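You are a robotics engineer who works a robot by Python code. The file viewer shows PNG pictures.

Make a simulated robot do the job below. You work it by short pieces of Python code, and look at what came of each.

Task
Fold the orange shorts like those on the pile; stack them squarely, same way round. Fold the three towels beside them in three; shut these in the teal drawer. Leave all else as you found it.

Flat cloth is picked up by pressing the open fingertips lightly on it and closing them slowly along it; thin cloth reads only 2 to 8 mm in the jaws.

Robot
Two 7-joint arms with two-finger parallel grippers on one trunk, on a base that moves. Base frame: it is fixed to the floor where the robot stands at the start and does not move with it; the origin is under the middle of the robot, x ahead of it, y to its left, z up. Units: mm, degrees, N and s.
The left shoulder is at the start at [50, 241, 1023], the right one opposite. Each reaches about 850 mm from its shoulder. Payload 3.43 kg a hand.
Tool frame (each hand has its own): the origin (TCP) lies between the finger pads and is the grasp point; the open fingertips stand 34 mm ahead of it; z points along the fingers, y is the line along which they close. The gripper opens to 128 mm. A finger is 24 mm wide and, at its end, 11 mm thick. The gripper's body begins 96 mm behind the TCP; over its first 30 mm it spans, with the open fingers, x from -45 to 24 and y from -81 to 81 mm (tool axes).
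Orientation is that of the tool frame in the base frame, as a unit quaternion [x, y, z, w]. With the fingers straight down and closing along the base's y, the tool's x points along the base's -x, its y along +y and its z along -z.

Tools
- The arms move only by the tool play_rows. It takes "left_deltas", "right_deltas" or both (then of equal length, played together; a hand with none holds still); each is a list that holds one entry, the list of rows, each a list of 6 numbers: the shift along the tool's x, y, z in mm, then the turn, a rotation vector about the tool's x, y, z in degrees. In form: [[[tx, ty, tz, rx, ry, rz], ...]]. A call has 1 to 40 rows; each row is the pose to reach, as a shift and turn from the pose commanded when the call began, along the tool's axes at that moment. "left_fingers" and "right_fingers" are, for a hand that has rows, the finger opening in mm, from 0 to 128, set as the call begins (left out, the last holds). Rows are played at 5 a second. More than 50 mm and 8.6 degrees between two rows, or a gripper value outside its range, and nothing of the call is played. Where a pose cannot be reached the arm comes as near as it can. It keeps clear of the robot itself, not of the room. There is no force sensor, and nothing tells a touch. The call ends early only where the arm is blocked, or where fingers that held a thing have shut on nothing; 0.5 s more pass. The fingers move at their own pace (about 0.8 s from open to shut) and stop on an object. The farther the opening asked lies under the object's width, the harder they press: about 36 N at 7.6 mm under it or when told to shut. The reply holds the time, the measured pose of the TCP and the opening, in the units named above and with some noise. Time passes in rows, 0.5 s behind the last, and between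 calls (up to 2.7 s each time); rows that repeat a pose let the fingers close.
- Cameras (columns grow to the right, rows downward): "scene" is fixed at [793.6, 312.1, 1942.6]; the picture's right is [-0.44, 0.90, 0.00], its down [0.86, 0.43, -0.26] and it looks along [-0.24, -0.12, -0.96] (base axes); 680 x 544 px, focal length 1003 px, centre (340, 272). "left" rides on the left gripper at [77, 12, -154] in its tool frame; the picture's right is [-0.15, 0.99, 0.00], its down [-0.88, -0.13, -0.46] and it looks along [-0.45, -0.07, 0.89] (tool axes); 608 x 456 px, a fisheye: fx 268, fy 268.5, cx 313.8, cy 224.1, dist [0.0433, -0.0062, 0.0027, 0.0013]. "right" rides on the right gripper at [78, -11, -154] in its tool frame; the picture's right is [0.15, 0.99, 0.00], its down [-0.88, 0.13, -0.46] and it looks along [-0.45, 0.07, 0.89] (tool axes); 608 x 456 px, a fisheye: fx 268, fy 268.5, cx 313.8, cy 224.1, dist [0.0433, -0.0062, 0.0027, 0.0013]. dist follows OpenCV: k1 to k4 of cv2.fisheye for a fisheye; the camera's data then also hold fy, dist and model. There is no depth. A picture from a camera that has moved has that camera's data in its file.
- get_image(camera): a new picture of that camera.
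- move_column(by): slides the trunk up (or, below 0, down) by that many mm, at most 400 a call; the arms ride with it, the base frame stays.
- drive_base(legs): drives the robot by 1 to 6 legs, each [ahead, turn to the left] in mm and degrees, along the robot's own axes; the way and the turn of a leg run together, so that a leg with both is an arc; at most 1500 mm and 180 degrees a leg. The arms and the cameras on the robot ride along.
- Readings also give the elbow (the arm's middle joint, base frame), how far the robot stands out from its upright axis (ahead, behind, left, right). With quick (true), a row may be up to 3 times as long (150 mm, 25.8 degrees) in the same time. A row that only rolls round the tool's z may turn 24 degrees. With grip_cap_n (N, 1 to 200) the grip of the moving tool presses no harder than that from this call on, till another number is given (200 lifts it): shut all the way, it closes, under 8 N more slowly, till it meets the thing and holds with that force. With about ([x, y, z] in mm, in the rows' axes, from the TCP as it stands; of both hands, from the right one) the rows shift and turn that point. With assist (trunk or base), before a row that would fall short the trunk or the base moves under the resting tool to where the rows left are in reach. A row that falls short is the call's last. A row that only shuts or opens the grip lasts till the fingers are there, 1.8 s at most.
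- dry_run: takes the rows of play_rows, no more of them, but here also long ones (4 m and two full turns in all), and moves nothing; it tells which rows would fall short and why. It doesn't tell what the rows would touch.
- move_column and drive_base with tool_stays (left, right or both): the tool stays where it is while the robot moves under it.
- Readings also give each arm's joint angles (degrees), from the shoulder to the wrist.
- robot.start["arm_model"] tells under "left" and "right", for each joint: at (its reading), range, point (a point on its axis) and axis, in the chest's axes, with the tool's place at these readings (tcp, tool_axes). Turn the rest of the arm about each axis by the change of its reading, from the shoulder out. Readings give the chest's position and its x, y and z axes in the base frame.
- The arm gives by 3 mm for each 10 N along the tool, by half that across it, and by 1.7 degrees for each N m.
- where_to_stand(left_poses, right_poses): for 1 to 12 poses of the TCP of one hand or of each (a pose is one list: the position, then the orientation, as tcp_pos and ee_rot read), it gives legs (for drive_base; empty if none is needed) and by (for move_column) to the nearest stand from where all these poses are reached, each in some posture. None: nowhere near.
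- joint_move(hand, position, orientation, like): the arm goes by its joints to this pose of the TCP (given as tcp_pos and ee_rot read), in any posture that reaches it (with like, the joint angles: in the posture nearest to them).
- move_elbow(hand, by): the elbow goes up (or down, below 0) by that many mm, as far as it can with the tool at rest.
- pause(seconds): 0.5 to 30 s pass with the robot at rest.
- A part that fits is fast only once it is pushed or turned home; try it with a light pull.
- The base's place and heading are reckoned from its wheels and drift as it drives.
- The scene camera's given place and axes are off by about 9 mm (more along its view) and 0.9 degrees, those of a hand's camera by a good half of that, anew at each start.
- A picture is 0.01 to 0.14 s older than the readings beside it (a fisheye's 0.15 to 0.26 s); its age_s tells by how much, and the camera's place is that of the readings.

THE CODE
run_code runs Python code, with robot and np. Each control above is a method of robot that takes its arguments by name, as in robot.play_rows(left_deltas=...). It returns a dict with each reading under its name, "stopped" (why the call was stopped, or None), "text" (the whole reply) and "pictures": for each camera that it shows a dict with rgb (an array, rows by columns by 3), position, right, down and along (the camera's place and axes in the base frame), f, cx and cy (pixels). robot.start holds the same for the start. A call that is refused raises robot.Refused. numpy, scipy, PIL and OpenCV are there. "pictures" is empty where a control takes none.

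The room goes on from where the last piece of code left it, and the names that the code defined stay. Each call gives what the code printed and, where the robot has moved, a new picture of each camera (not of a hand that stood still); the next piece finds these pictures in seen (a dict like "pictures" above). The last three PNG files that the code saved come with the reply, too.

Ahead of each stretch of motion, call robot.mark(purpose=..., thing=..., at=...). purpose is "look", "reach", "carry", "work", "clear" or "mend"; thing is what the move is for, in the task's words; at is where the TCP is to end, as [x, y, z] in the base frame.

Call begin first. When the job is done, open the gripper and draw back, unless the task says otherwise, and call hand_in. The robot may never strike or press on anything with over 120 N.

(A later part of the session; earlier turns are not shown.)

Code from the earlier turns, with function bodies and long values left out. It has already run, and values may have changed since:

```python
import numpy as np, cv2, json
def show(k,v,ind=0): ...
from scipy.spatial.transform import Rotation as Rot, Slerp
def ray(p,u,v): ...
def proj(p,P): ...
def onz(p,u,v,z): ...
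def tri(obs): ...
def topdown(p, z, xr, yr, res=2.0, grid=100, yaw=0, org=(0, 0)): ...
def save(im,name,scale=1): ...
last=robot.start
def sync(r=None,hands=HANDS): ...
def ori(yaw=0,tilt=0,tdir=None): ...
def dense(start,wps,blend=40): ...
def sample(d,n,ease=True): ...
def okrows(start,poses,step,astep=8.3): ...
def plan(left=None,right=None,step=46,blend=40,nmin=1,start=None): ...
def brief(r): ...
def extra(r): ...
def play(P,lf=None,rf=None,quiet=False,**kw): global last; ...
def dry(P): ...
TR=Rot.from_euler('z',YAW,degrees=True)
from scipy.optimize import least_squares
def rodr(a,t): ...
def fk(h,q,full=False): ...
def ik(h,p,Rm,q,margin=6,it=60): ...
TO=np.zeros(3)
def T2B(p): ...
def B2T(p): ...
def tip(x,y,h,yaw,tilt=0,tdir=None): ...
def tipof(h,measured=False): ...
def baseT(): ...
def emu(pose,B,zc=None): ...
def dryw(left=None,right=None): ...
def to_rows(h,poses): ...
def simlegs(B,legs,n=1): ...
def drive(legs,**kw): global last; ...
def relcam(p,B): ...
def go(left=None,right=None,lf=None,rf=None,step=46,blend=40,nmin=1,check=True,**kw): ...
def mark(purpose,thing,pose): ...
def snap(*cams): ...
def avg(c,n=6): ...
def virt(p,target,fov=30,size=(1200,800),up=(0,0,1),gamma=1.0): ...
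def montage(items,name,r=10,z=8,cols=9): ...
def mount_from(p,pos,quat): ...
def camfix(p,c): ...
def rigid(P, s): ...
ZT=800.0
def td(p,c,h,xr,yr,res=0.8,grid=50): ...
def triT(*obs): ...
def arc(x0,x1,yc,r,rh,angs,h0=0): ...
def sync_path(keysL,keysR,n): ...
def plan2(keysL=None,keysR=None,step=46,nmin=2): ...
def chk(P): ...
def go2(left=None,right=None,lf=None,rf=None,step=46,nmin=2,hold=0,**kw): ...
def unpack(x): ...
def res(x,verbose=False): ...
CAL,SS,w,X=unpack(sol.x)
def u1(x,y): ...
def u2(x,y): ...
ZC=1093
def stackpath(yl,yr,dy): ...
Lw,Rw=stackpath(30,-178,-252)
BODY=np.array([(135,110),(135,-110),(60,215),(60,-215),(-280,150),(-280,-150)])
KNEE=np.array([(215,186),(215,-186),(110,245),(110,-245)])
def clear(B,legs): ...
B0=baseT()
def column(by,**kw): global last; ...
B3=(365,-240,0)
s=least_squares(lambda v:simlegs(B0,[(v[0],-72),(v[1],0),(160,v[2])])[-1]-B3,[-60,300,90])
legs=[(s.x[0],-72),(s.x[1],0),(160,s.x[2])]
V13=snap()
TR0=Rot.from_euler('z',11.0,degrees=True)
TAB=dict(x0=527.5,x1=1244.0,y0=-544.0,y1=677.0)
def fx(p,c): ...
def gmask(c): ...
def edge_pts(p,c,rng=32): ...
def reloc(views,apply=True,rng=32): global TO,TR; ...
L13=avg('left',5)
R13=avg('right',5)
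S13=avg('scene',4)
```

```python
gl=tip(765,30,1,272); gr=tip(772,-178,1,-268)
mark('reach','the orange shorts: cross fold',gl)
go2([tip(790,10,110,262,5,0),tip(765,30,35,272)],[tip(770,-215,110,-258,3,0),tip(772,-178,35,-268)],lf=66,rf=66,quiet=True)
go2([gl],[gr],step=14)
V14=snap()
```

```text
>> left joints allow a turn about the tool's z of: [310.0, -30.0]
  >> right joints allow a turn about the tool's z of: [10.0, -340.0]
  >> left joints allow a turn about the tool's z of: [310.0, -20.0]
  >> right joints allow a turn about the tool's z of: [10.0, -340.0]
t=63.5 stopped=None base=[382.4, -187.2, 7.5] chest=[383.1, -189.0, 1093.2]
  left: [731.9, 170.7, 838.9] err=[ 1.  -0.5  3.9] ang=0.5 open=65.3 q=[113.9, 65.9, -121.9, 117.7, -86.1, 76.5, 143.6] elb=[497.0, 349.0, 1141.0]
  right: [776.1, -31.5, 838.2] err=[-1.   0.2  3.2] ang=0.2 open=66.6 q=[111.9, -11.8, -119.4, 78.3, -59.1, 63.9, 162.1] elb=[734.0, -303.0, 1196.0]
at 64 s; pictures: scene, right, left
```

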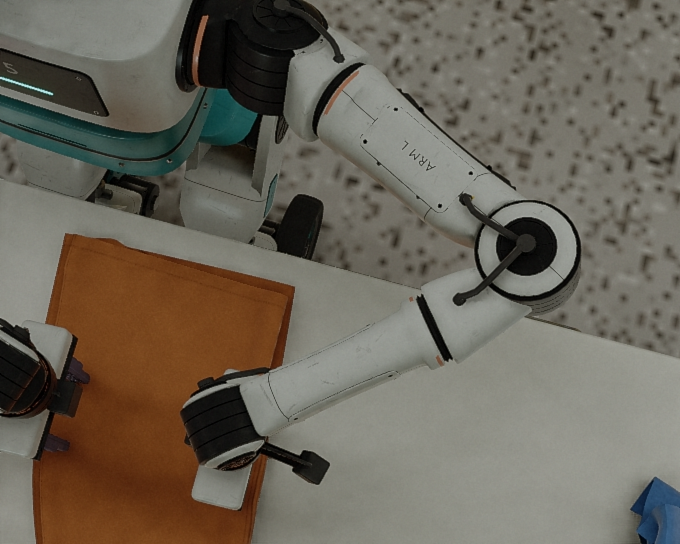

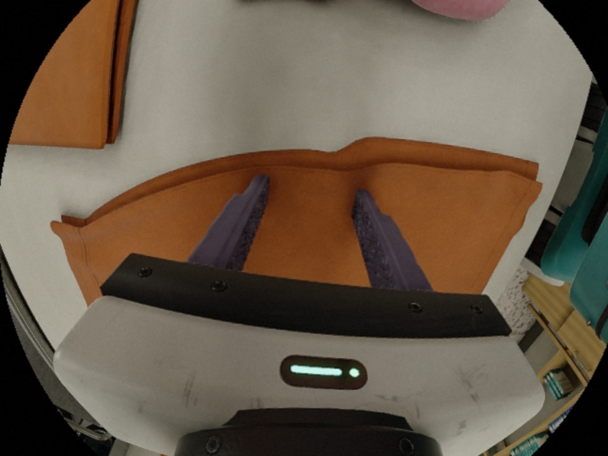

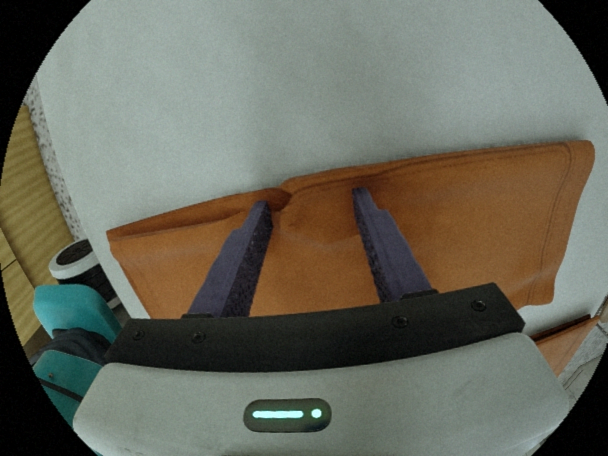

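```python
r=play({'left':[gl]*7,'right':[gr]*7},lf=0,rf=0,grip_cap_n=20)
V15=snap()
save(V15['left']['rgb'][110:300,190:430],'a.png',4); save(V15['right']['rgb'][100:290,190:430],'b.png',4)
```

```text
>> left joints allow a turn about the tool's z of: [310.0, -20.0]
  >> right joints allow a turn about the tool's z of: [10.0, -340.0]
t=67.9 stopped=None base=[382.4, -187.3, 7.5] chest=[383.1, -189.0, 1093.2]
  left: [731.4, 170.1, 839.1] err=[ 0.5 -1.1  4.1] ang=0.5 open=11.2 q=[113.7, 65.9, -121.7, 118.1, -86.5, 76.7, 144.4] elb=[497.0, 349.0, 1141.0]
  right: [776.6, -30.6, 839.7] err=[-0.5  1.1  4.7] ang=0.5 open=12.3 q=[112.0, -11.8, -119.3, 78.3, -59.1, 63.8, 161.9] elb=[734.0, -303.0, 1197.0]
at 68 s; pictures: scene, right, left, a.png, b.png
```

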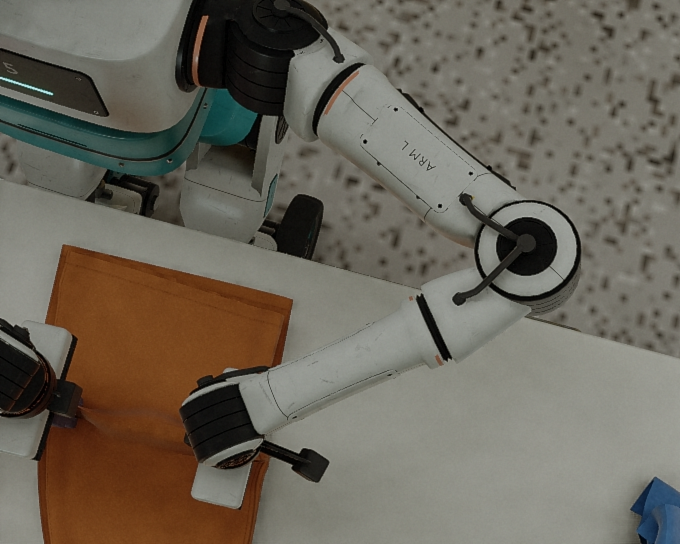

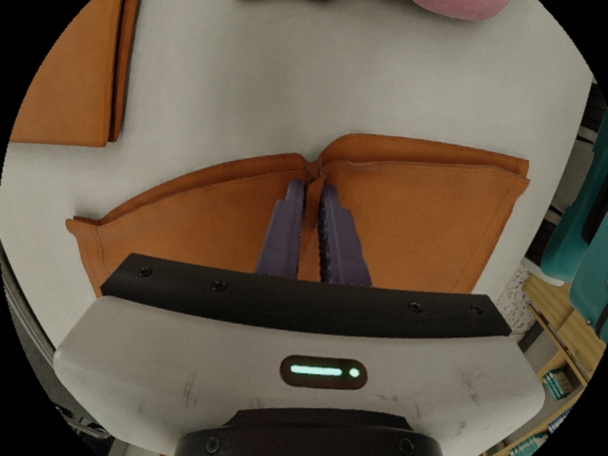

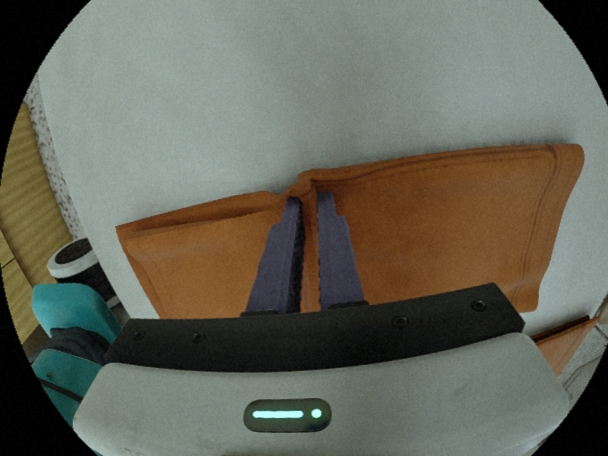

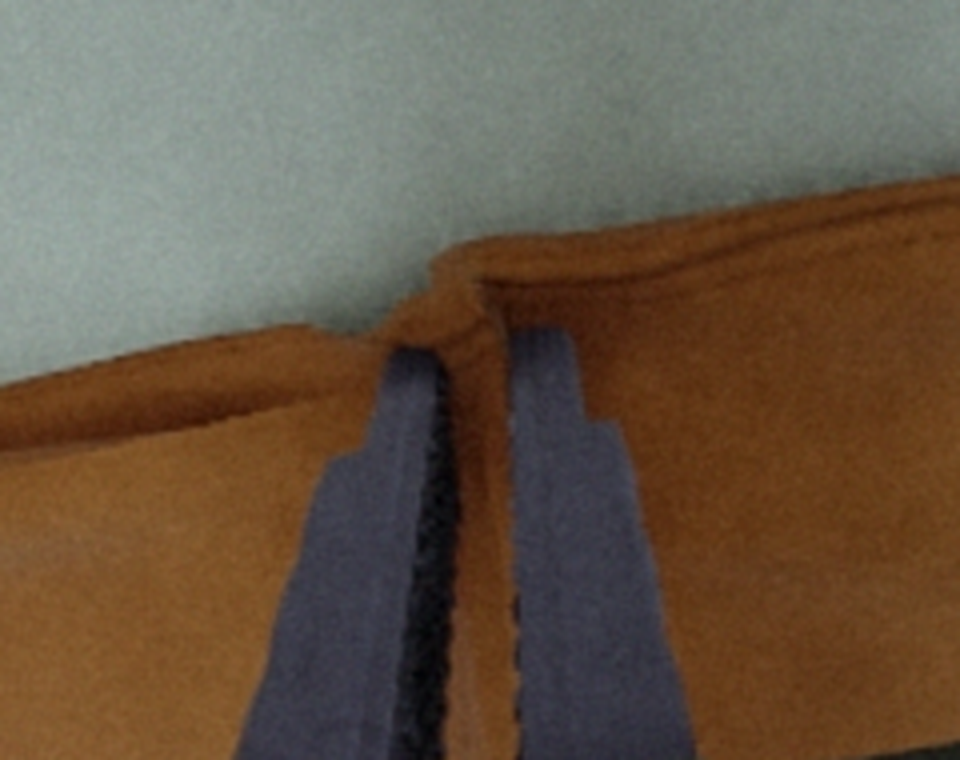

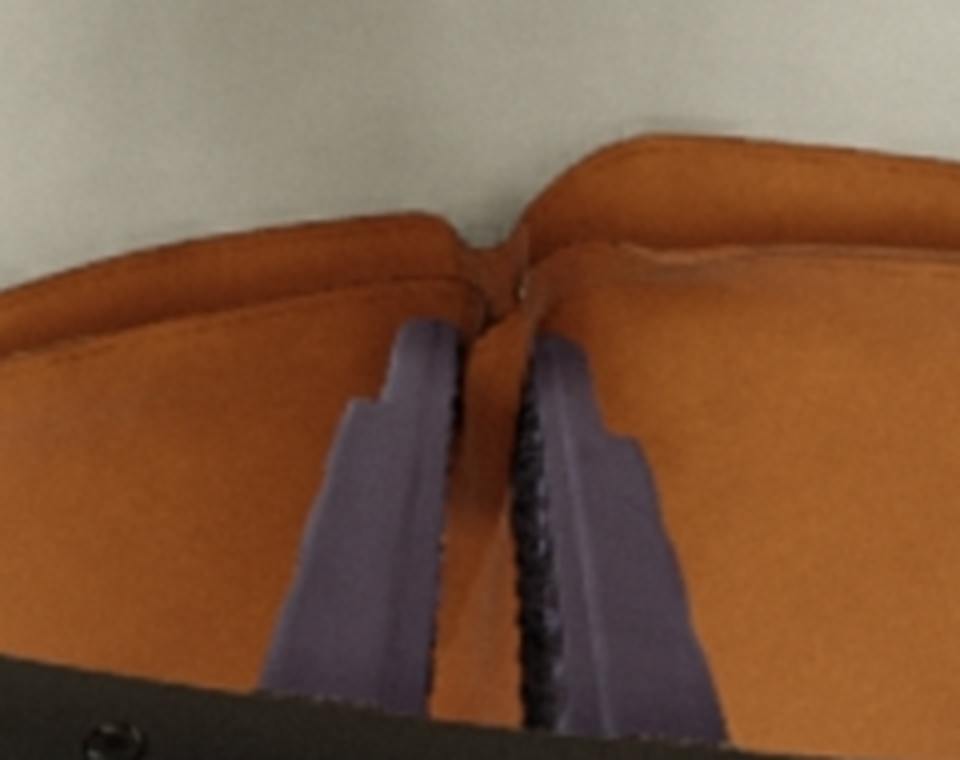

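```python
mark('work','the orange shorts: cross fold',tip(765,30,60,272))
P=plan2([tip(765,30,60,272)],[tip(772,-178,60,-268)],step=18)
P={'left':[gl]*2+P['left'],'right':[gr]*2+P['right']}
r=play(P,lf=0,rf=0,grip_cap_n=70)
V15=snap()
save(V15['left']['rgb'][90:310,150:470],'a.png',4); save(V15['right']['rgb'][80:300,150:470],'b.png',4)
```

```text
>> left joints allow a turn about the tool's z of: [310.0, -30.0]
  >> right joints allow a turn about the tool's z of: [10.0, -340.0]
t=69.8 stopped=None base=[382.4, -187.3, 7.5] chest=[383.9, -188.4, 1093.1]
  left: [730.6, 171.3, 894.3] err=[-0.3  0.1  0.3] ang=0.4 open=8.2 q=[119.1, 66.8, -116.8, 117.6, -80.0, 84.9, 142.9] elb=[488.0, 349.0, 1152.0]
  right: [776.4, -30.7, 894.1] err=[-0.7  1.   0.1] ang=0.3 open=7.8 q=[117.1, -10.2, -115.0, 77.9, -55.5, 69.8, 160.6] elb=[726.0, -312.0, 1223.0]
at 70 s; pictures: scene, right, left, a.png, b.png
```

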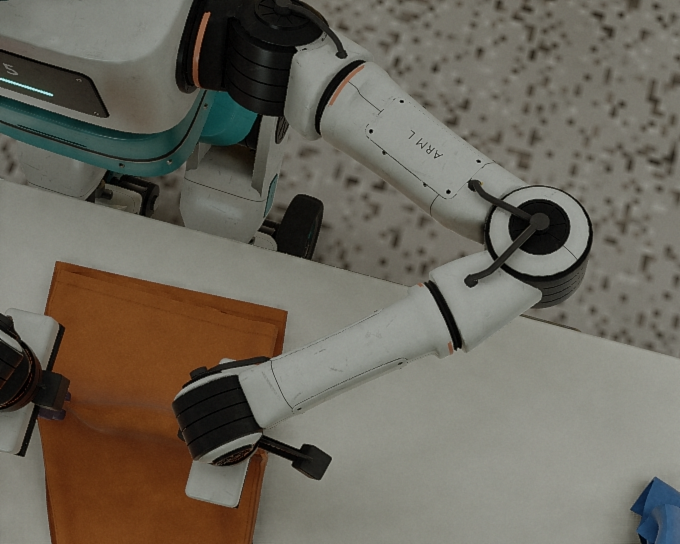

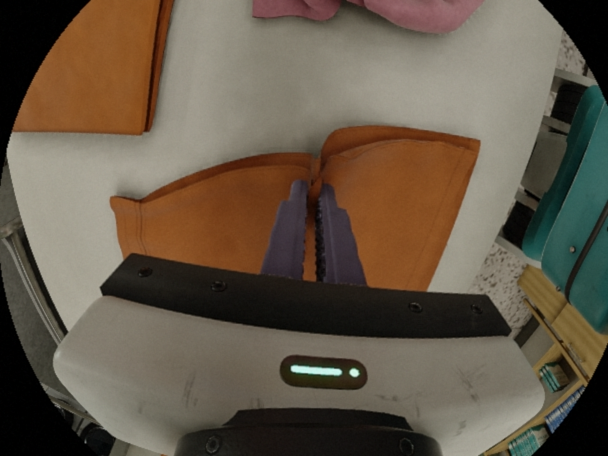

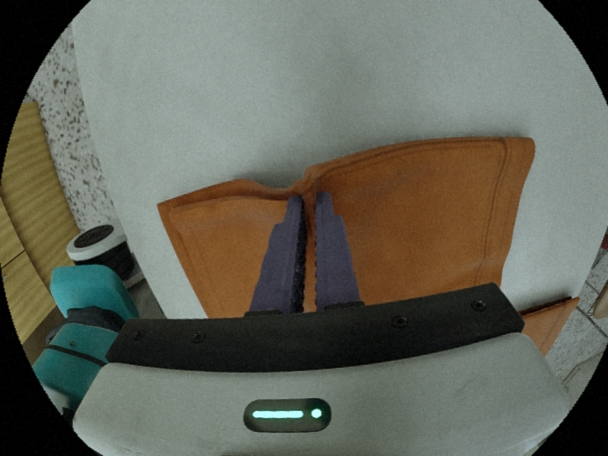

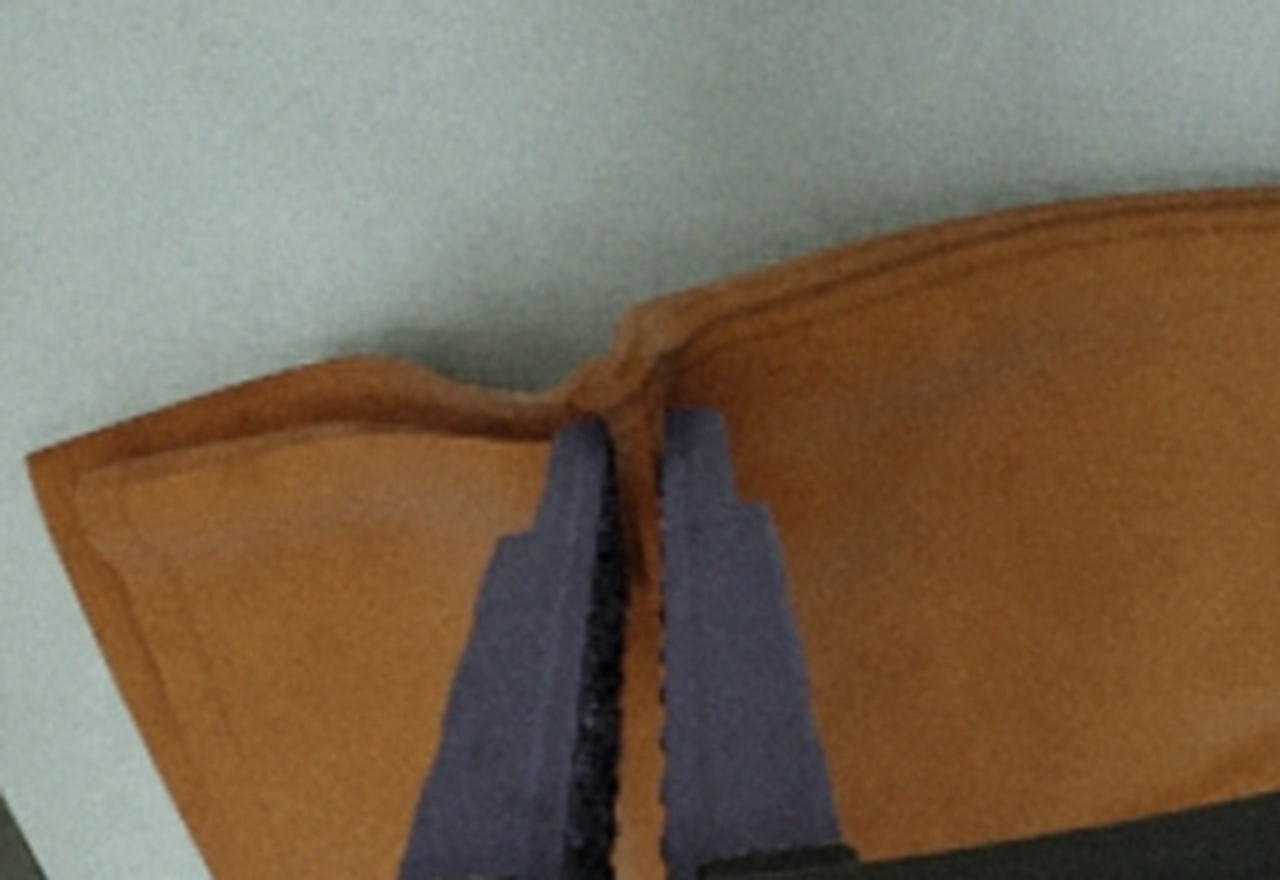

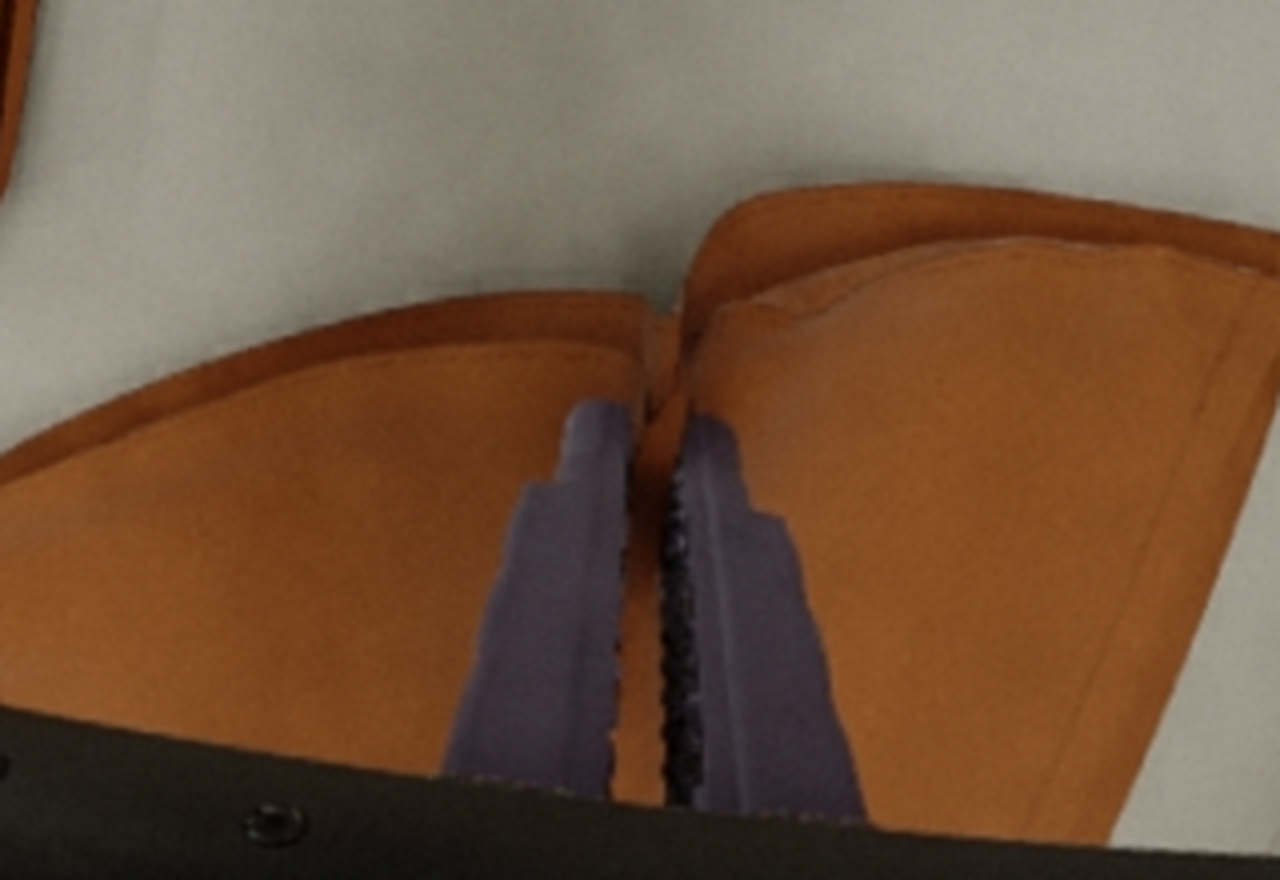

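```python
ks=[(768,0,170,3),(800,0.1,290,18),(1000,0.75,310,46),(1205,1,292,64)]
KL=[tip(x-3*(1-f),30-257*f,h,272-2*f,t,0) for x,f,h,t in ks]; KR=[tip(x+4*(1-f),-178-257*f,h,-268-2*f,t,0) for x,f,h,t in ks]
rest=[(1195,245,64),(1080,135,52),(965,40,42)]
r=dryw(KL+[tip(x,-227,h,270,t,0) for x,h,t in rest],KR+[tip(x,-435,h,-270,t,0) for x,h,t in rest])
assert 'every row is in reach' in r['text']
mark('carry','the orange shorts: onto the pile',KL[-1])
go2(KL,KR,step=34,hold=3)
V16=snap()
save(virt(fx(V16['left'],'left'),T2B([1200,-330,930]),100,(1000,900))['rgb'],'a.png')
save(virt(fx(V16['right'],'right'),T2B([1200,-330,930]),100,(1000,900))['rgb'],'b.png')
```

```text
every row is in reach
  >> left joints allow a turn about the tool's z of: [320.0, -30.0]
  >> right joints allow a turn about the tool's z of: [30.0, -300.0]
t=76.4 stopped=None base=[382.4, -187.3, 7.5] chest=[384.2, -188.4, 1092.4]
  left: [1181.1, -4.3, 1106.2] err=[-0.5 -0.6 -0.7] ang=0.5 open=6.2 q=[108.1, -0.5, -109.2, 36.2, -112.2, 47.0, 146.3] elb=[698.0, 75.0, 1182.0]
  right: [1220.9, -207.2, 1106.6] err=[-0.   0.7 -0.3] ang=0.6 open=7.2 q=[112.2, 7.4, -121.2, 40.4, -93.2, 34.7, 133.8] elb=[757.0, -405.0, 1200.0]
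at 76 s; pictures: scene, right, left, a.png, b.png
```

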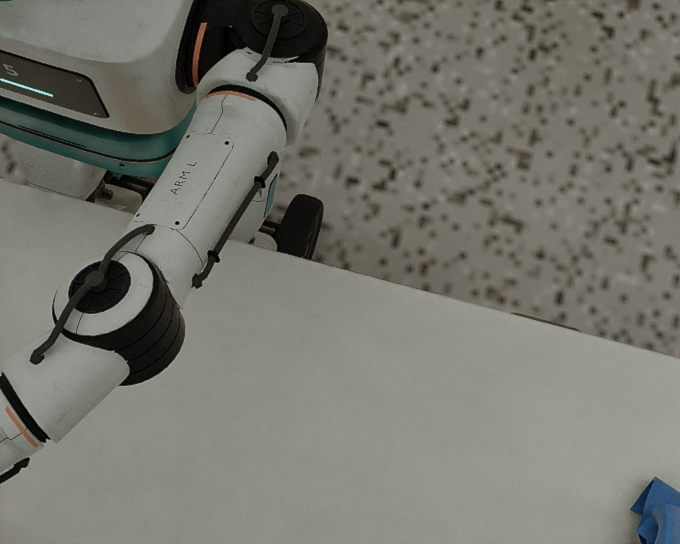

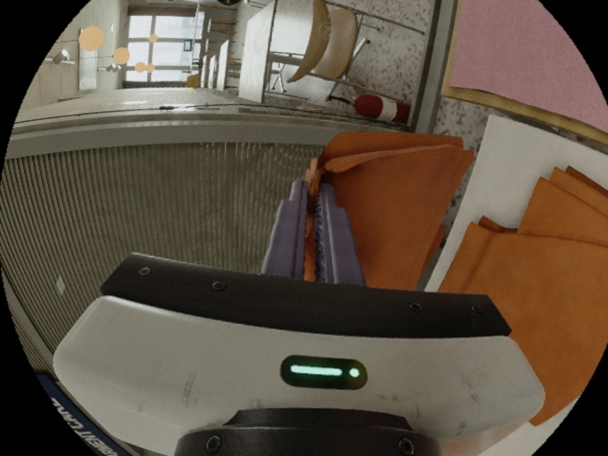

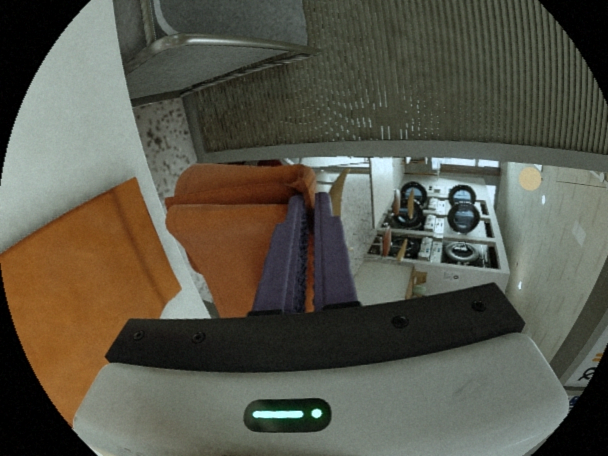

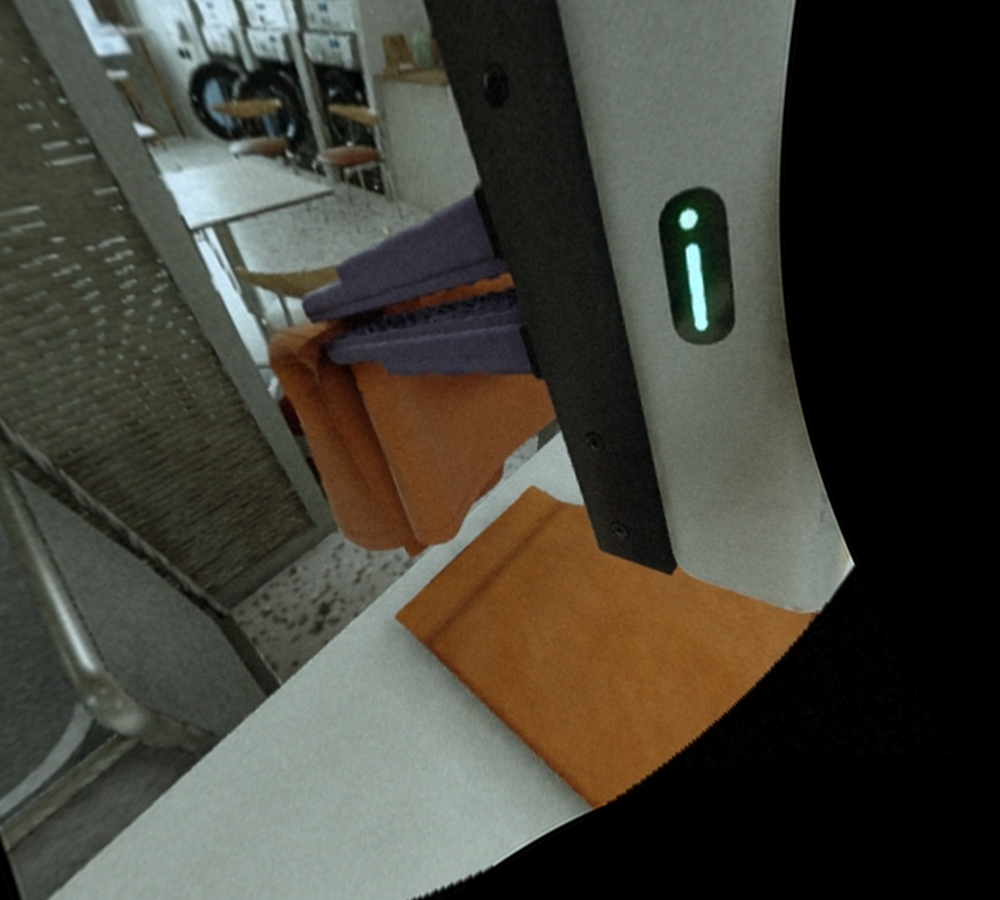

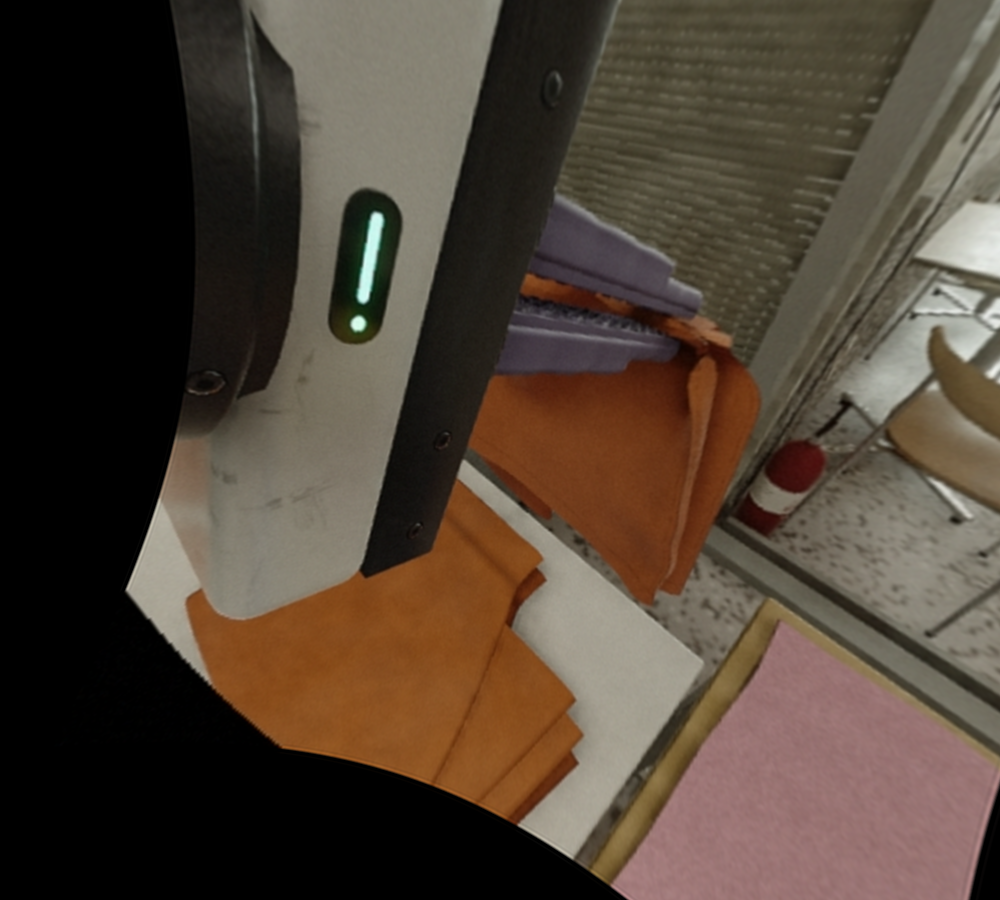

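```python
va=virt(fx(V16['left'],'left'),T2B([1200,-330,930]),100,(1000,900)); vb=virt(fx(V16['right'],'right'),T2B([1200,-330,930]),100,(1000,900))
def onT(p,u,v,axis,val):
    o,d=ray(p,u,v); o=B2T(o); d=TR.inv().apply(d); val=val+(ZT if axis==2 else 0)
    return o+d*(val-o[axis])/d[axis]-[0,0,ZT]
for y in (-185,-195,-205): print('waistL',onT(va,413,555,1,y),onT(va,365,548,1,y))
for y in (-375,-385,-395): print('waistR',onT(vb,550,517,1,y))
for y in (-480,-495,-510): print('hemR',onT(vb,650,603,1,y),onT(vb,682,592,1,y))
for y in (-215,-225,-235): print('hemL',onT(va,428,543,1,y))
print('pile',onT(va,397,617,2,21),onT(vb,543,556,2,21))
L16=avg('left',5); R16=avg('right',5)
save(virt(fx(L16,'left'),T2B([1235,-250,900]),50,(1000,900),gamma=0.7)['rgb'],'a.png')
save(virt(fx(R16,'right'),T2B([1235,-420,900]),50,(1000,900),gamma=0.7)['rgb'],'b.png')
```

```text
waistL [1116.3 -185.   250.4] [1163.1 -185.   202.2]
waistL [1136.3 -195.   213.2] [1195.7 -195.   151.9]
waistL [1156.2 -205.   176.1] [1228.4 -205.   101.7]
waistR [1222.3 -375.    56.6]
waistR [1207.9 -385.    81.6]
waistR [1193.5 -395.   106.7]
hemR [1272.4 -480.   -38.5] [1757.  -480.  -734.9]
hemR [1138.2 -495.   199.6] [1351.5 -495.  -106.9]
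hemR [1003.9 -510.   437.8] [ 945.9 -510.   521.1]
hemL [1154.4 -215.   178.1]
hemL [1171.1 -225.   146.8]
hemL [1187.8 -235.   115.5]
pile [1204.4 -197.9   21. ] [1204.  -386.4   21. ]
at 79 s; pictures: a.png, b.png
```

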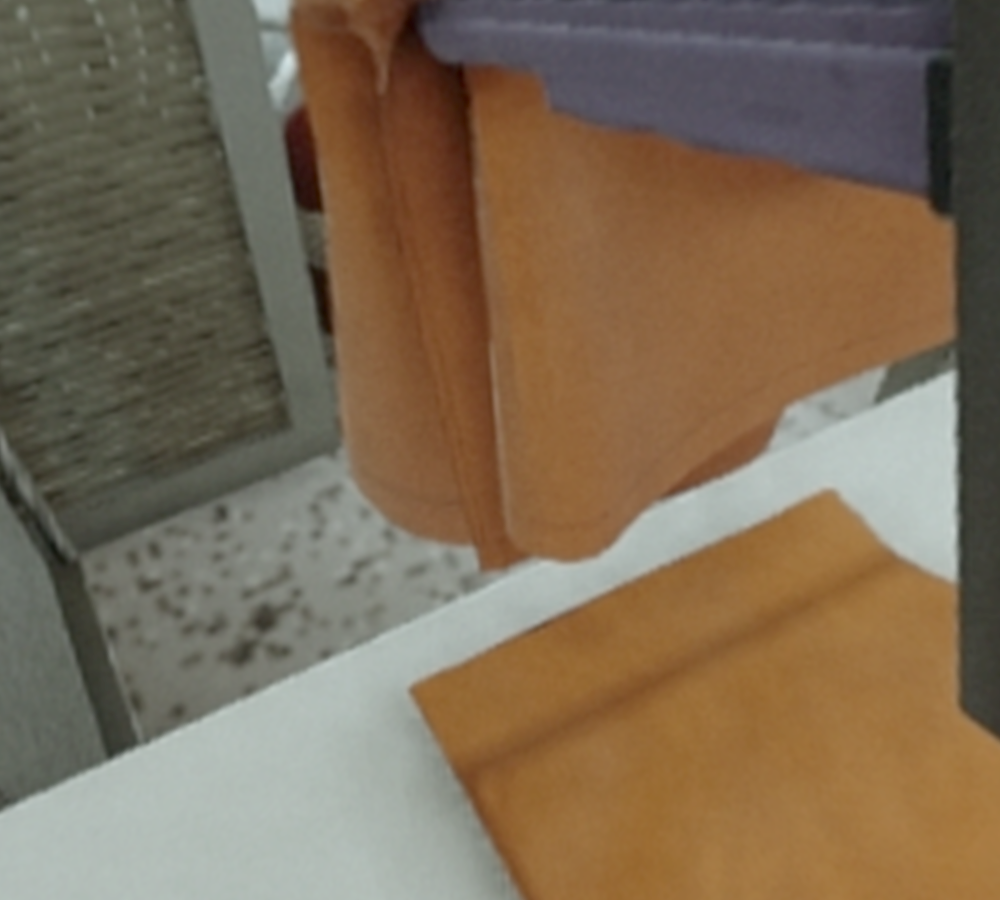

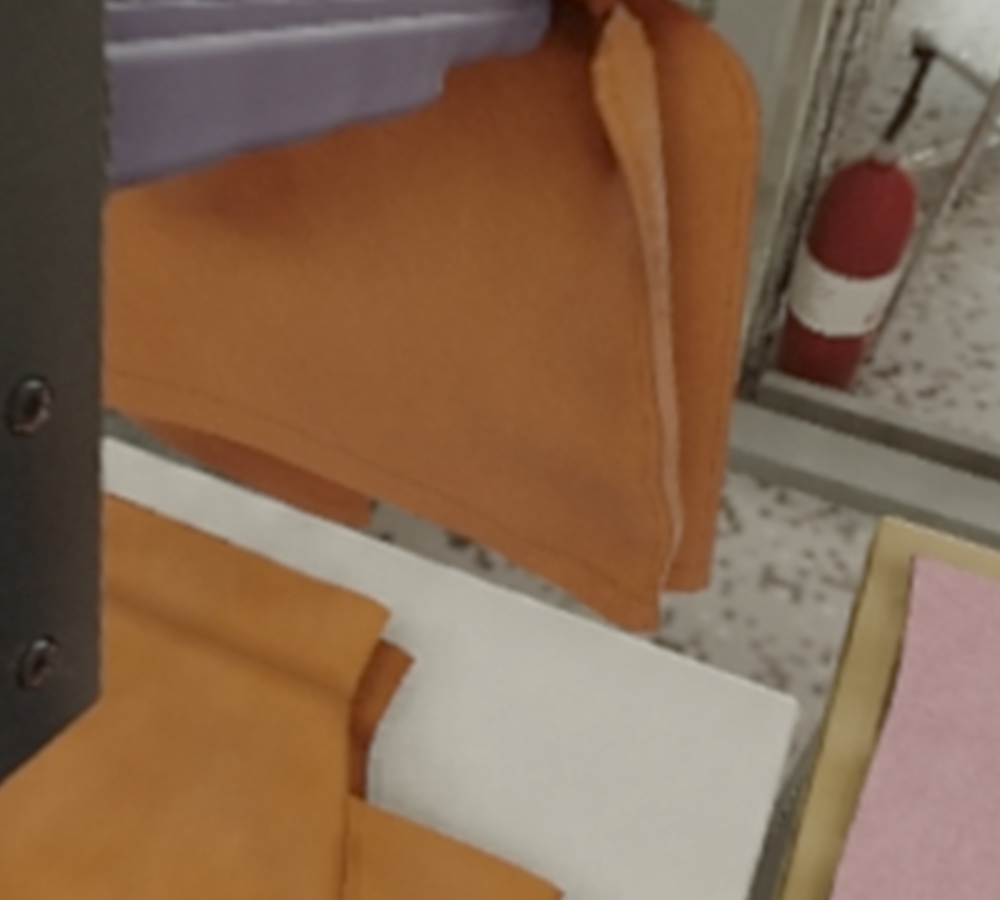

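```python
va=virt(fx(L16,'left'),T2B([1235,-250,900]),50,(1000,900)); vb=virt(fx(R16,'right'),T2B([1235,-420,900]),50,(1000,900))
print('waistR',triT((va,770,445),(vb,368,527)))
print('pileFR',triT((va,832,490),(vb,388,608)))
for h in (50,60,70): print('waistL',onT(va,482,570,2,h),'waistR',onT(vb,368,527,2,h),onT(va,770,445,2,h))
for h in (115,125,135): print('hemL',onT(va,512,545,2,h),onT(va,355,480,2,h),'hemR',onT(vb,657,630,2,h),onT(vb,708,588,2,h))
print(tipof('left',True),tipof('right',True))
```

```text
waistR (array([1224.4, -369.4,   39.7]), [1.3, 1.3])
pileFR (array([1202.1, -387.8,   24.6]), [0.8, 0.8])
waistL [1223.2 -236.3   50. ] waistR [1217.2 -373.7   50. ] [1220.5 -363.3   50. ]
waistL [1217.8 -233.7   60. ] waistR [1211.8 -377.7   60. ] [1215.2 -356.9   60. ]
waistL [1212.5 -231.1   70. ] waistR [1206.3 -381.6   70. ] [1210.  -350.5   70. ]
hemL [1191.9 -231.2  115. ] [1235.8 -199.2  115. ] hemR [1182.9 -490.7  115. ] [1201.8 -500.1  115. ]
hemL [1186.4 -228.1  125. ] [1228.7 -197.4  125. ] hemR [1177.4 -491.3  125. ] [1195.6 -500.4  125. ]
hemL [1181.  -225.1  135. ] [1221.6 -195.5  135. ] hemR [1171.8 -491.9  135. ] [1189.3 -500.6  135. ]
[1204.3 -227.7  291.1] [1205.  -434.1  291.5]
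at 79 s; pictures: none, as the robot has not moved
```

```python
ks=[(1190,264,59),(1160,208,53),(1110,158,48)]
KL=[tip(x,-228,h,270,t,0) for x,h,t in ks]; KR=[tip(x,-436,h,-270,t,0) for x,h,t in ks]
mark('carry','the orange shorts: onto the pile',tip(965,-228,40,270,42,0))
go2(KL,KR,step=20)
V17=snap()
save(virt(fx(V17['left'],'left'),T2B([1150,-280,850]),90,(1000,900),gamma=0.8)['rgb'],'a.png')
save(virt(fx(V17['right'],'right'),T2B([1150,-400,850]),90,(1000,900),gamma=0.8)['rgb'],'b.png')
```

```text
>> left joints allow a turn about the tool's z of: [330.0, -10.0]
  >> right joints allow a turn about the tool's z of: [20.0, -320.0]
t=81.3 stopped=None base=[382.4, -187.2, 7.5] chest=[384.0, -188.5, 1093.2]
  left: [1093.5, -22.0, 981.0] err=[-0.2 -0.4  0.2] ang=0.3 open=6.2 q=[107.9, 10.2, -112.7, 66.0, -111.1, 56.5, 161.2] elb=[689.0, 133.0, 1181.0]
  right: [1132.7, -225.3, 980.5] err=[-0.3  0.6 -0.3] ang=0.3 open=7.2 q=[112.5, 19.5, -121.5, 70.3, -103.6, 43.7, 150.9] elb=[754.0, -470.0, 1197.0]
at 81 s; pictures: scene, right, left, a.png, b.png
```

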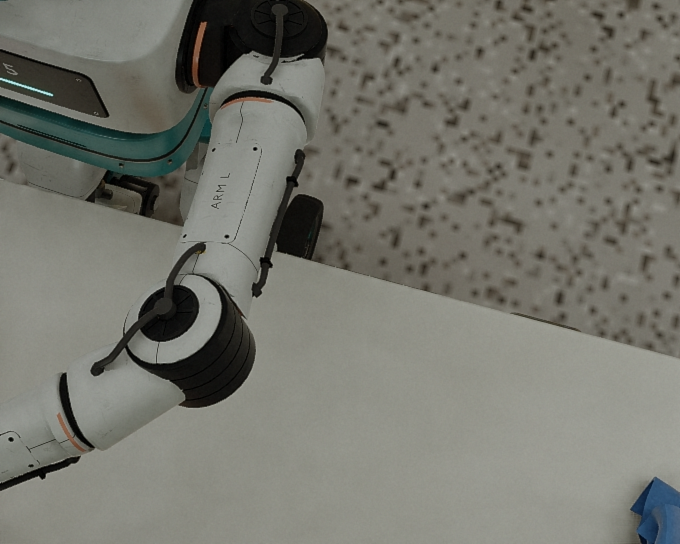

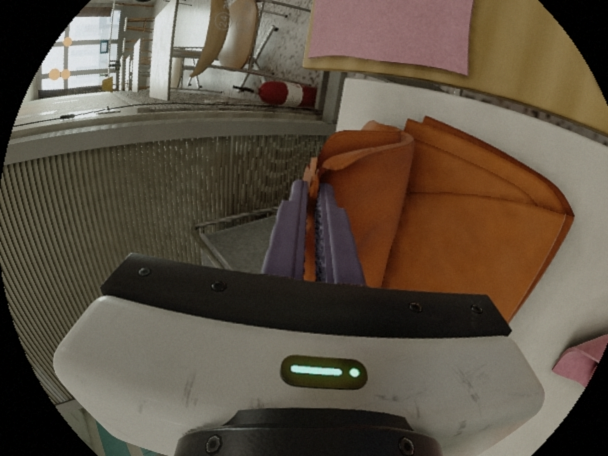

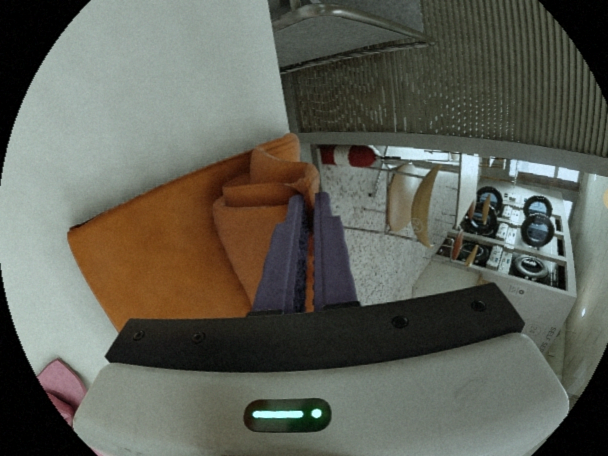

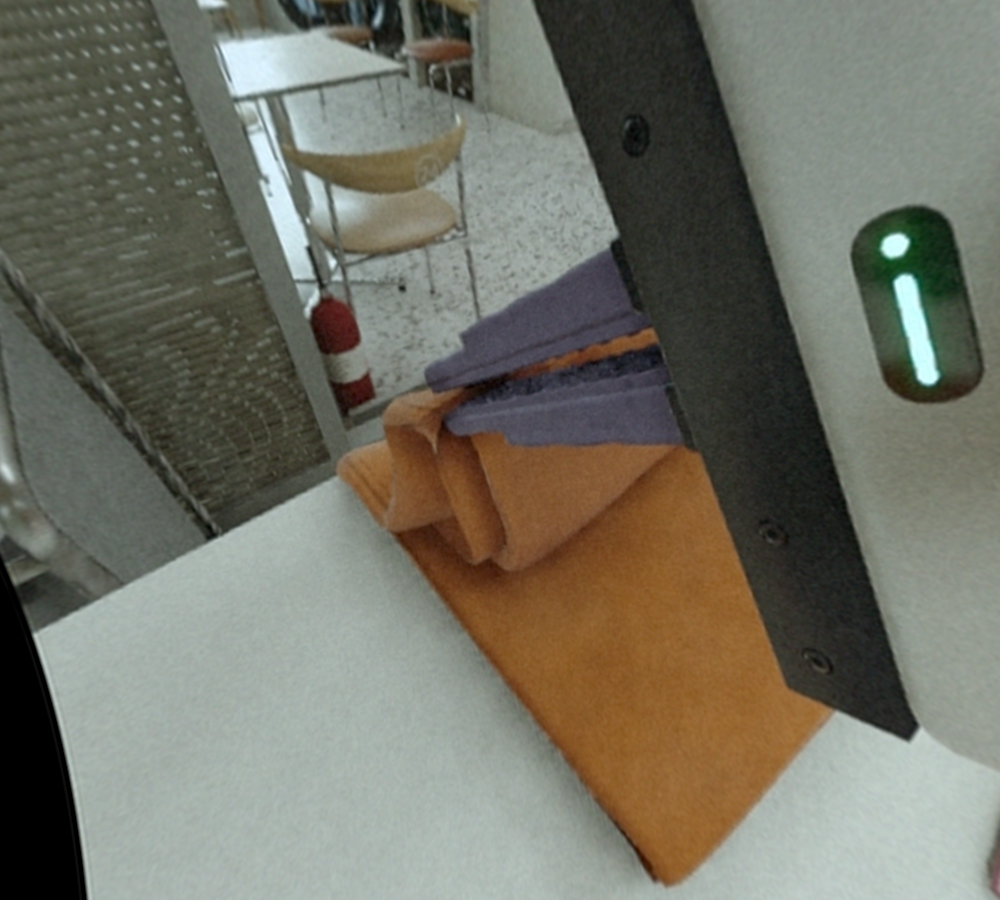

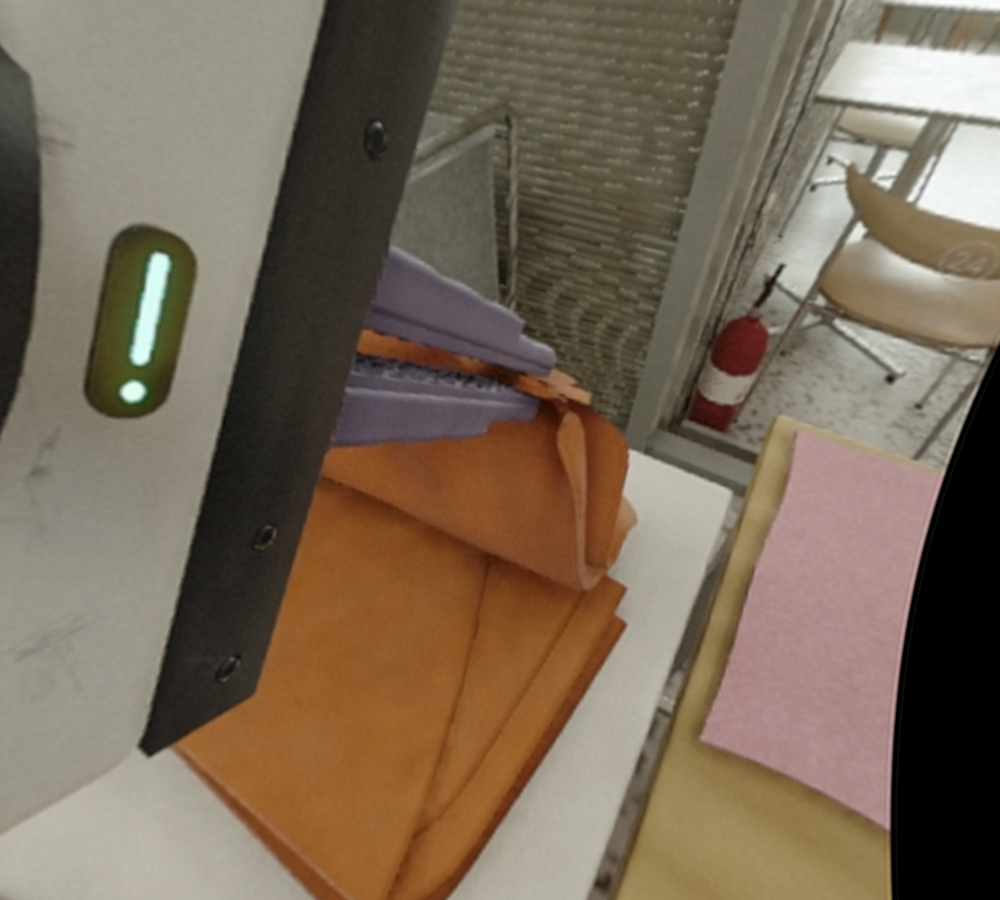

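```python
ks=[(1040,103,48),(985,58,48),(964,39,48)]
KL=[tip(x,-229,h,269,t,0) for x,h,t in ks]; KR=[tip(x-3,-437,h,-270,t-3,0) for x,h,t in ks]
go2(KL,KR,step=20)
V18=snap()
save(td(V18['left'],'left',32,(850,1290),(-560,-120),0.45,20),'a.png')
save(td(V18['right'],'right',28,(850,1290),(-560,-120),0.45,20),'b.png')
```

```text
>> left joints allow a turn about the tool's z of: [360.0, -10.0]
  >> right joints allow a turn about the tool's z of: [40.0, -360.0]
t=84.3 stopped=None base=[382.4, -187.2, 7.5] chest=[383.5, -188.4, 1093.6]
  left: [952.1, -50.1, 866.3] err=[1.6 0.1 4.5] ang=1.4 open=6.5 q=[72.6, 22.9, -83.6, 104.0, -154.4, 86.5, 172.2] elb=[666.0, 196.0, 1008.0]
  right: [989.2, -253.9, 867.3] err=[1.1 0.9 4.3] ang=1.1 open=7.4 q=[85.5, 40.6, -96.2, 109.1, -141.4, 67.1, 168.2] elb=[736.0, -573.0, 1072.0]
at 84 s; pictures: scene, right, left, a.png, b.png
```

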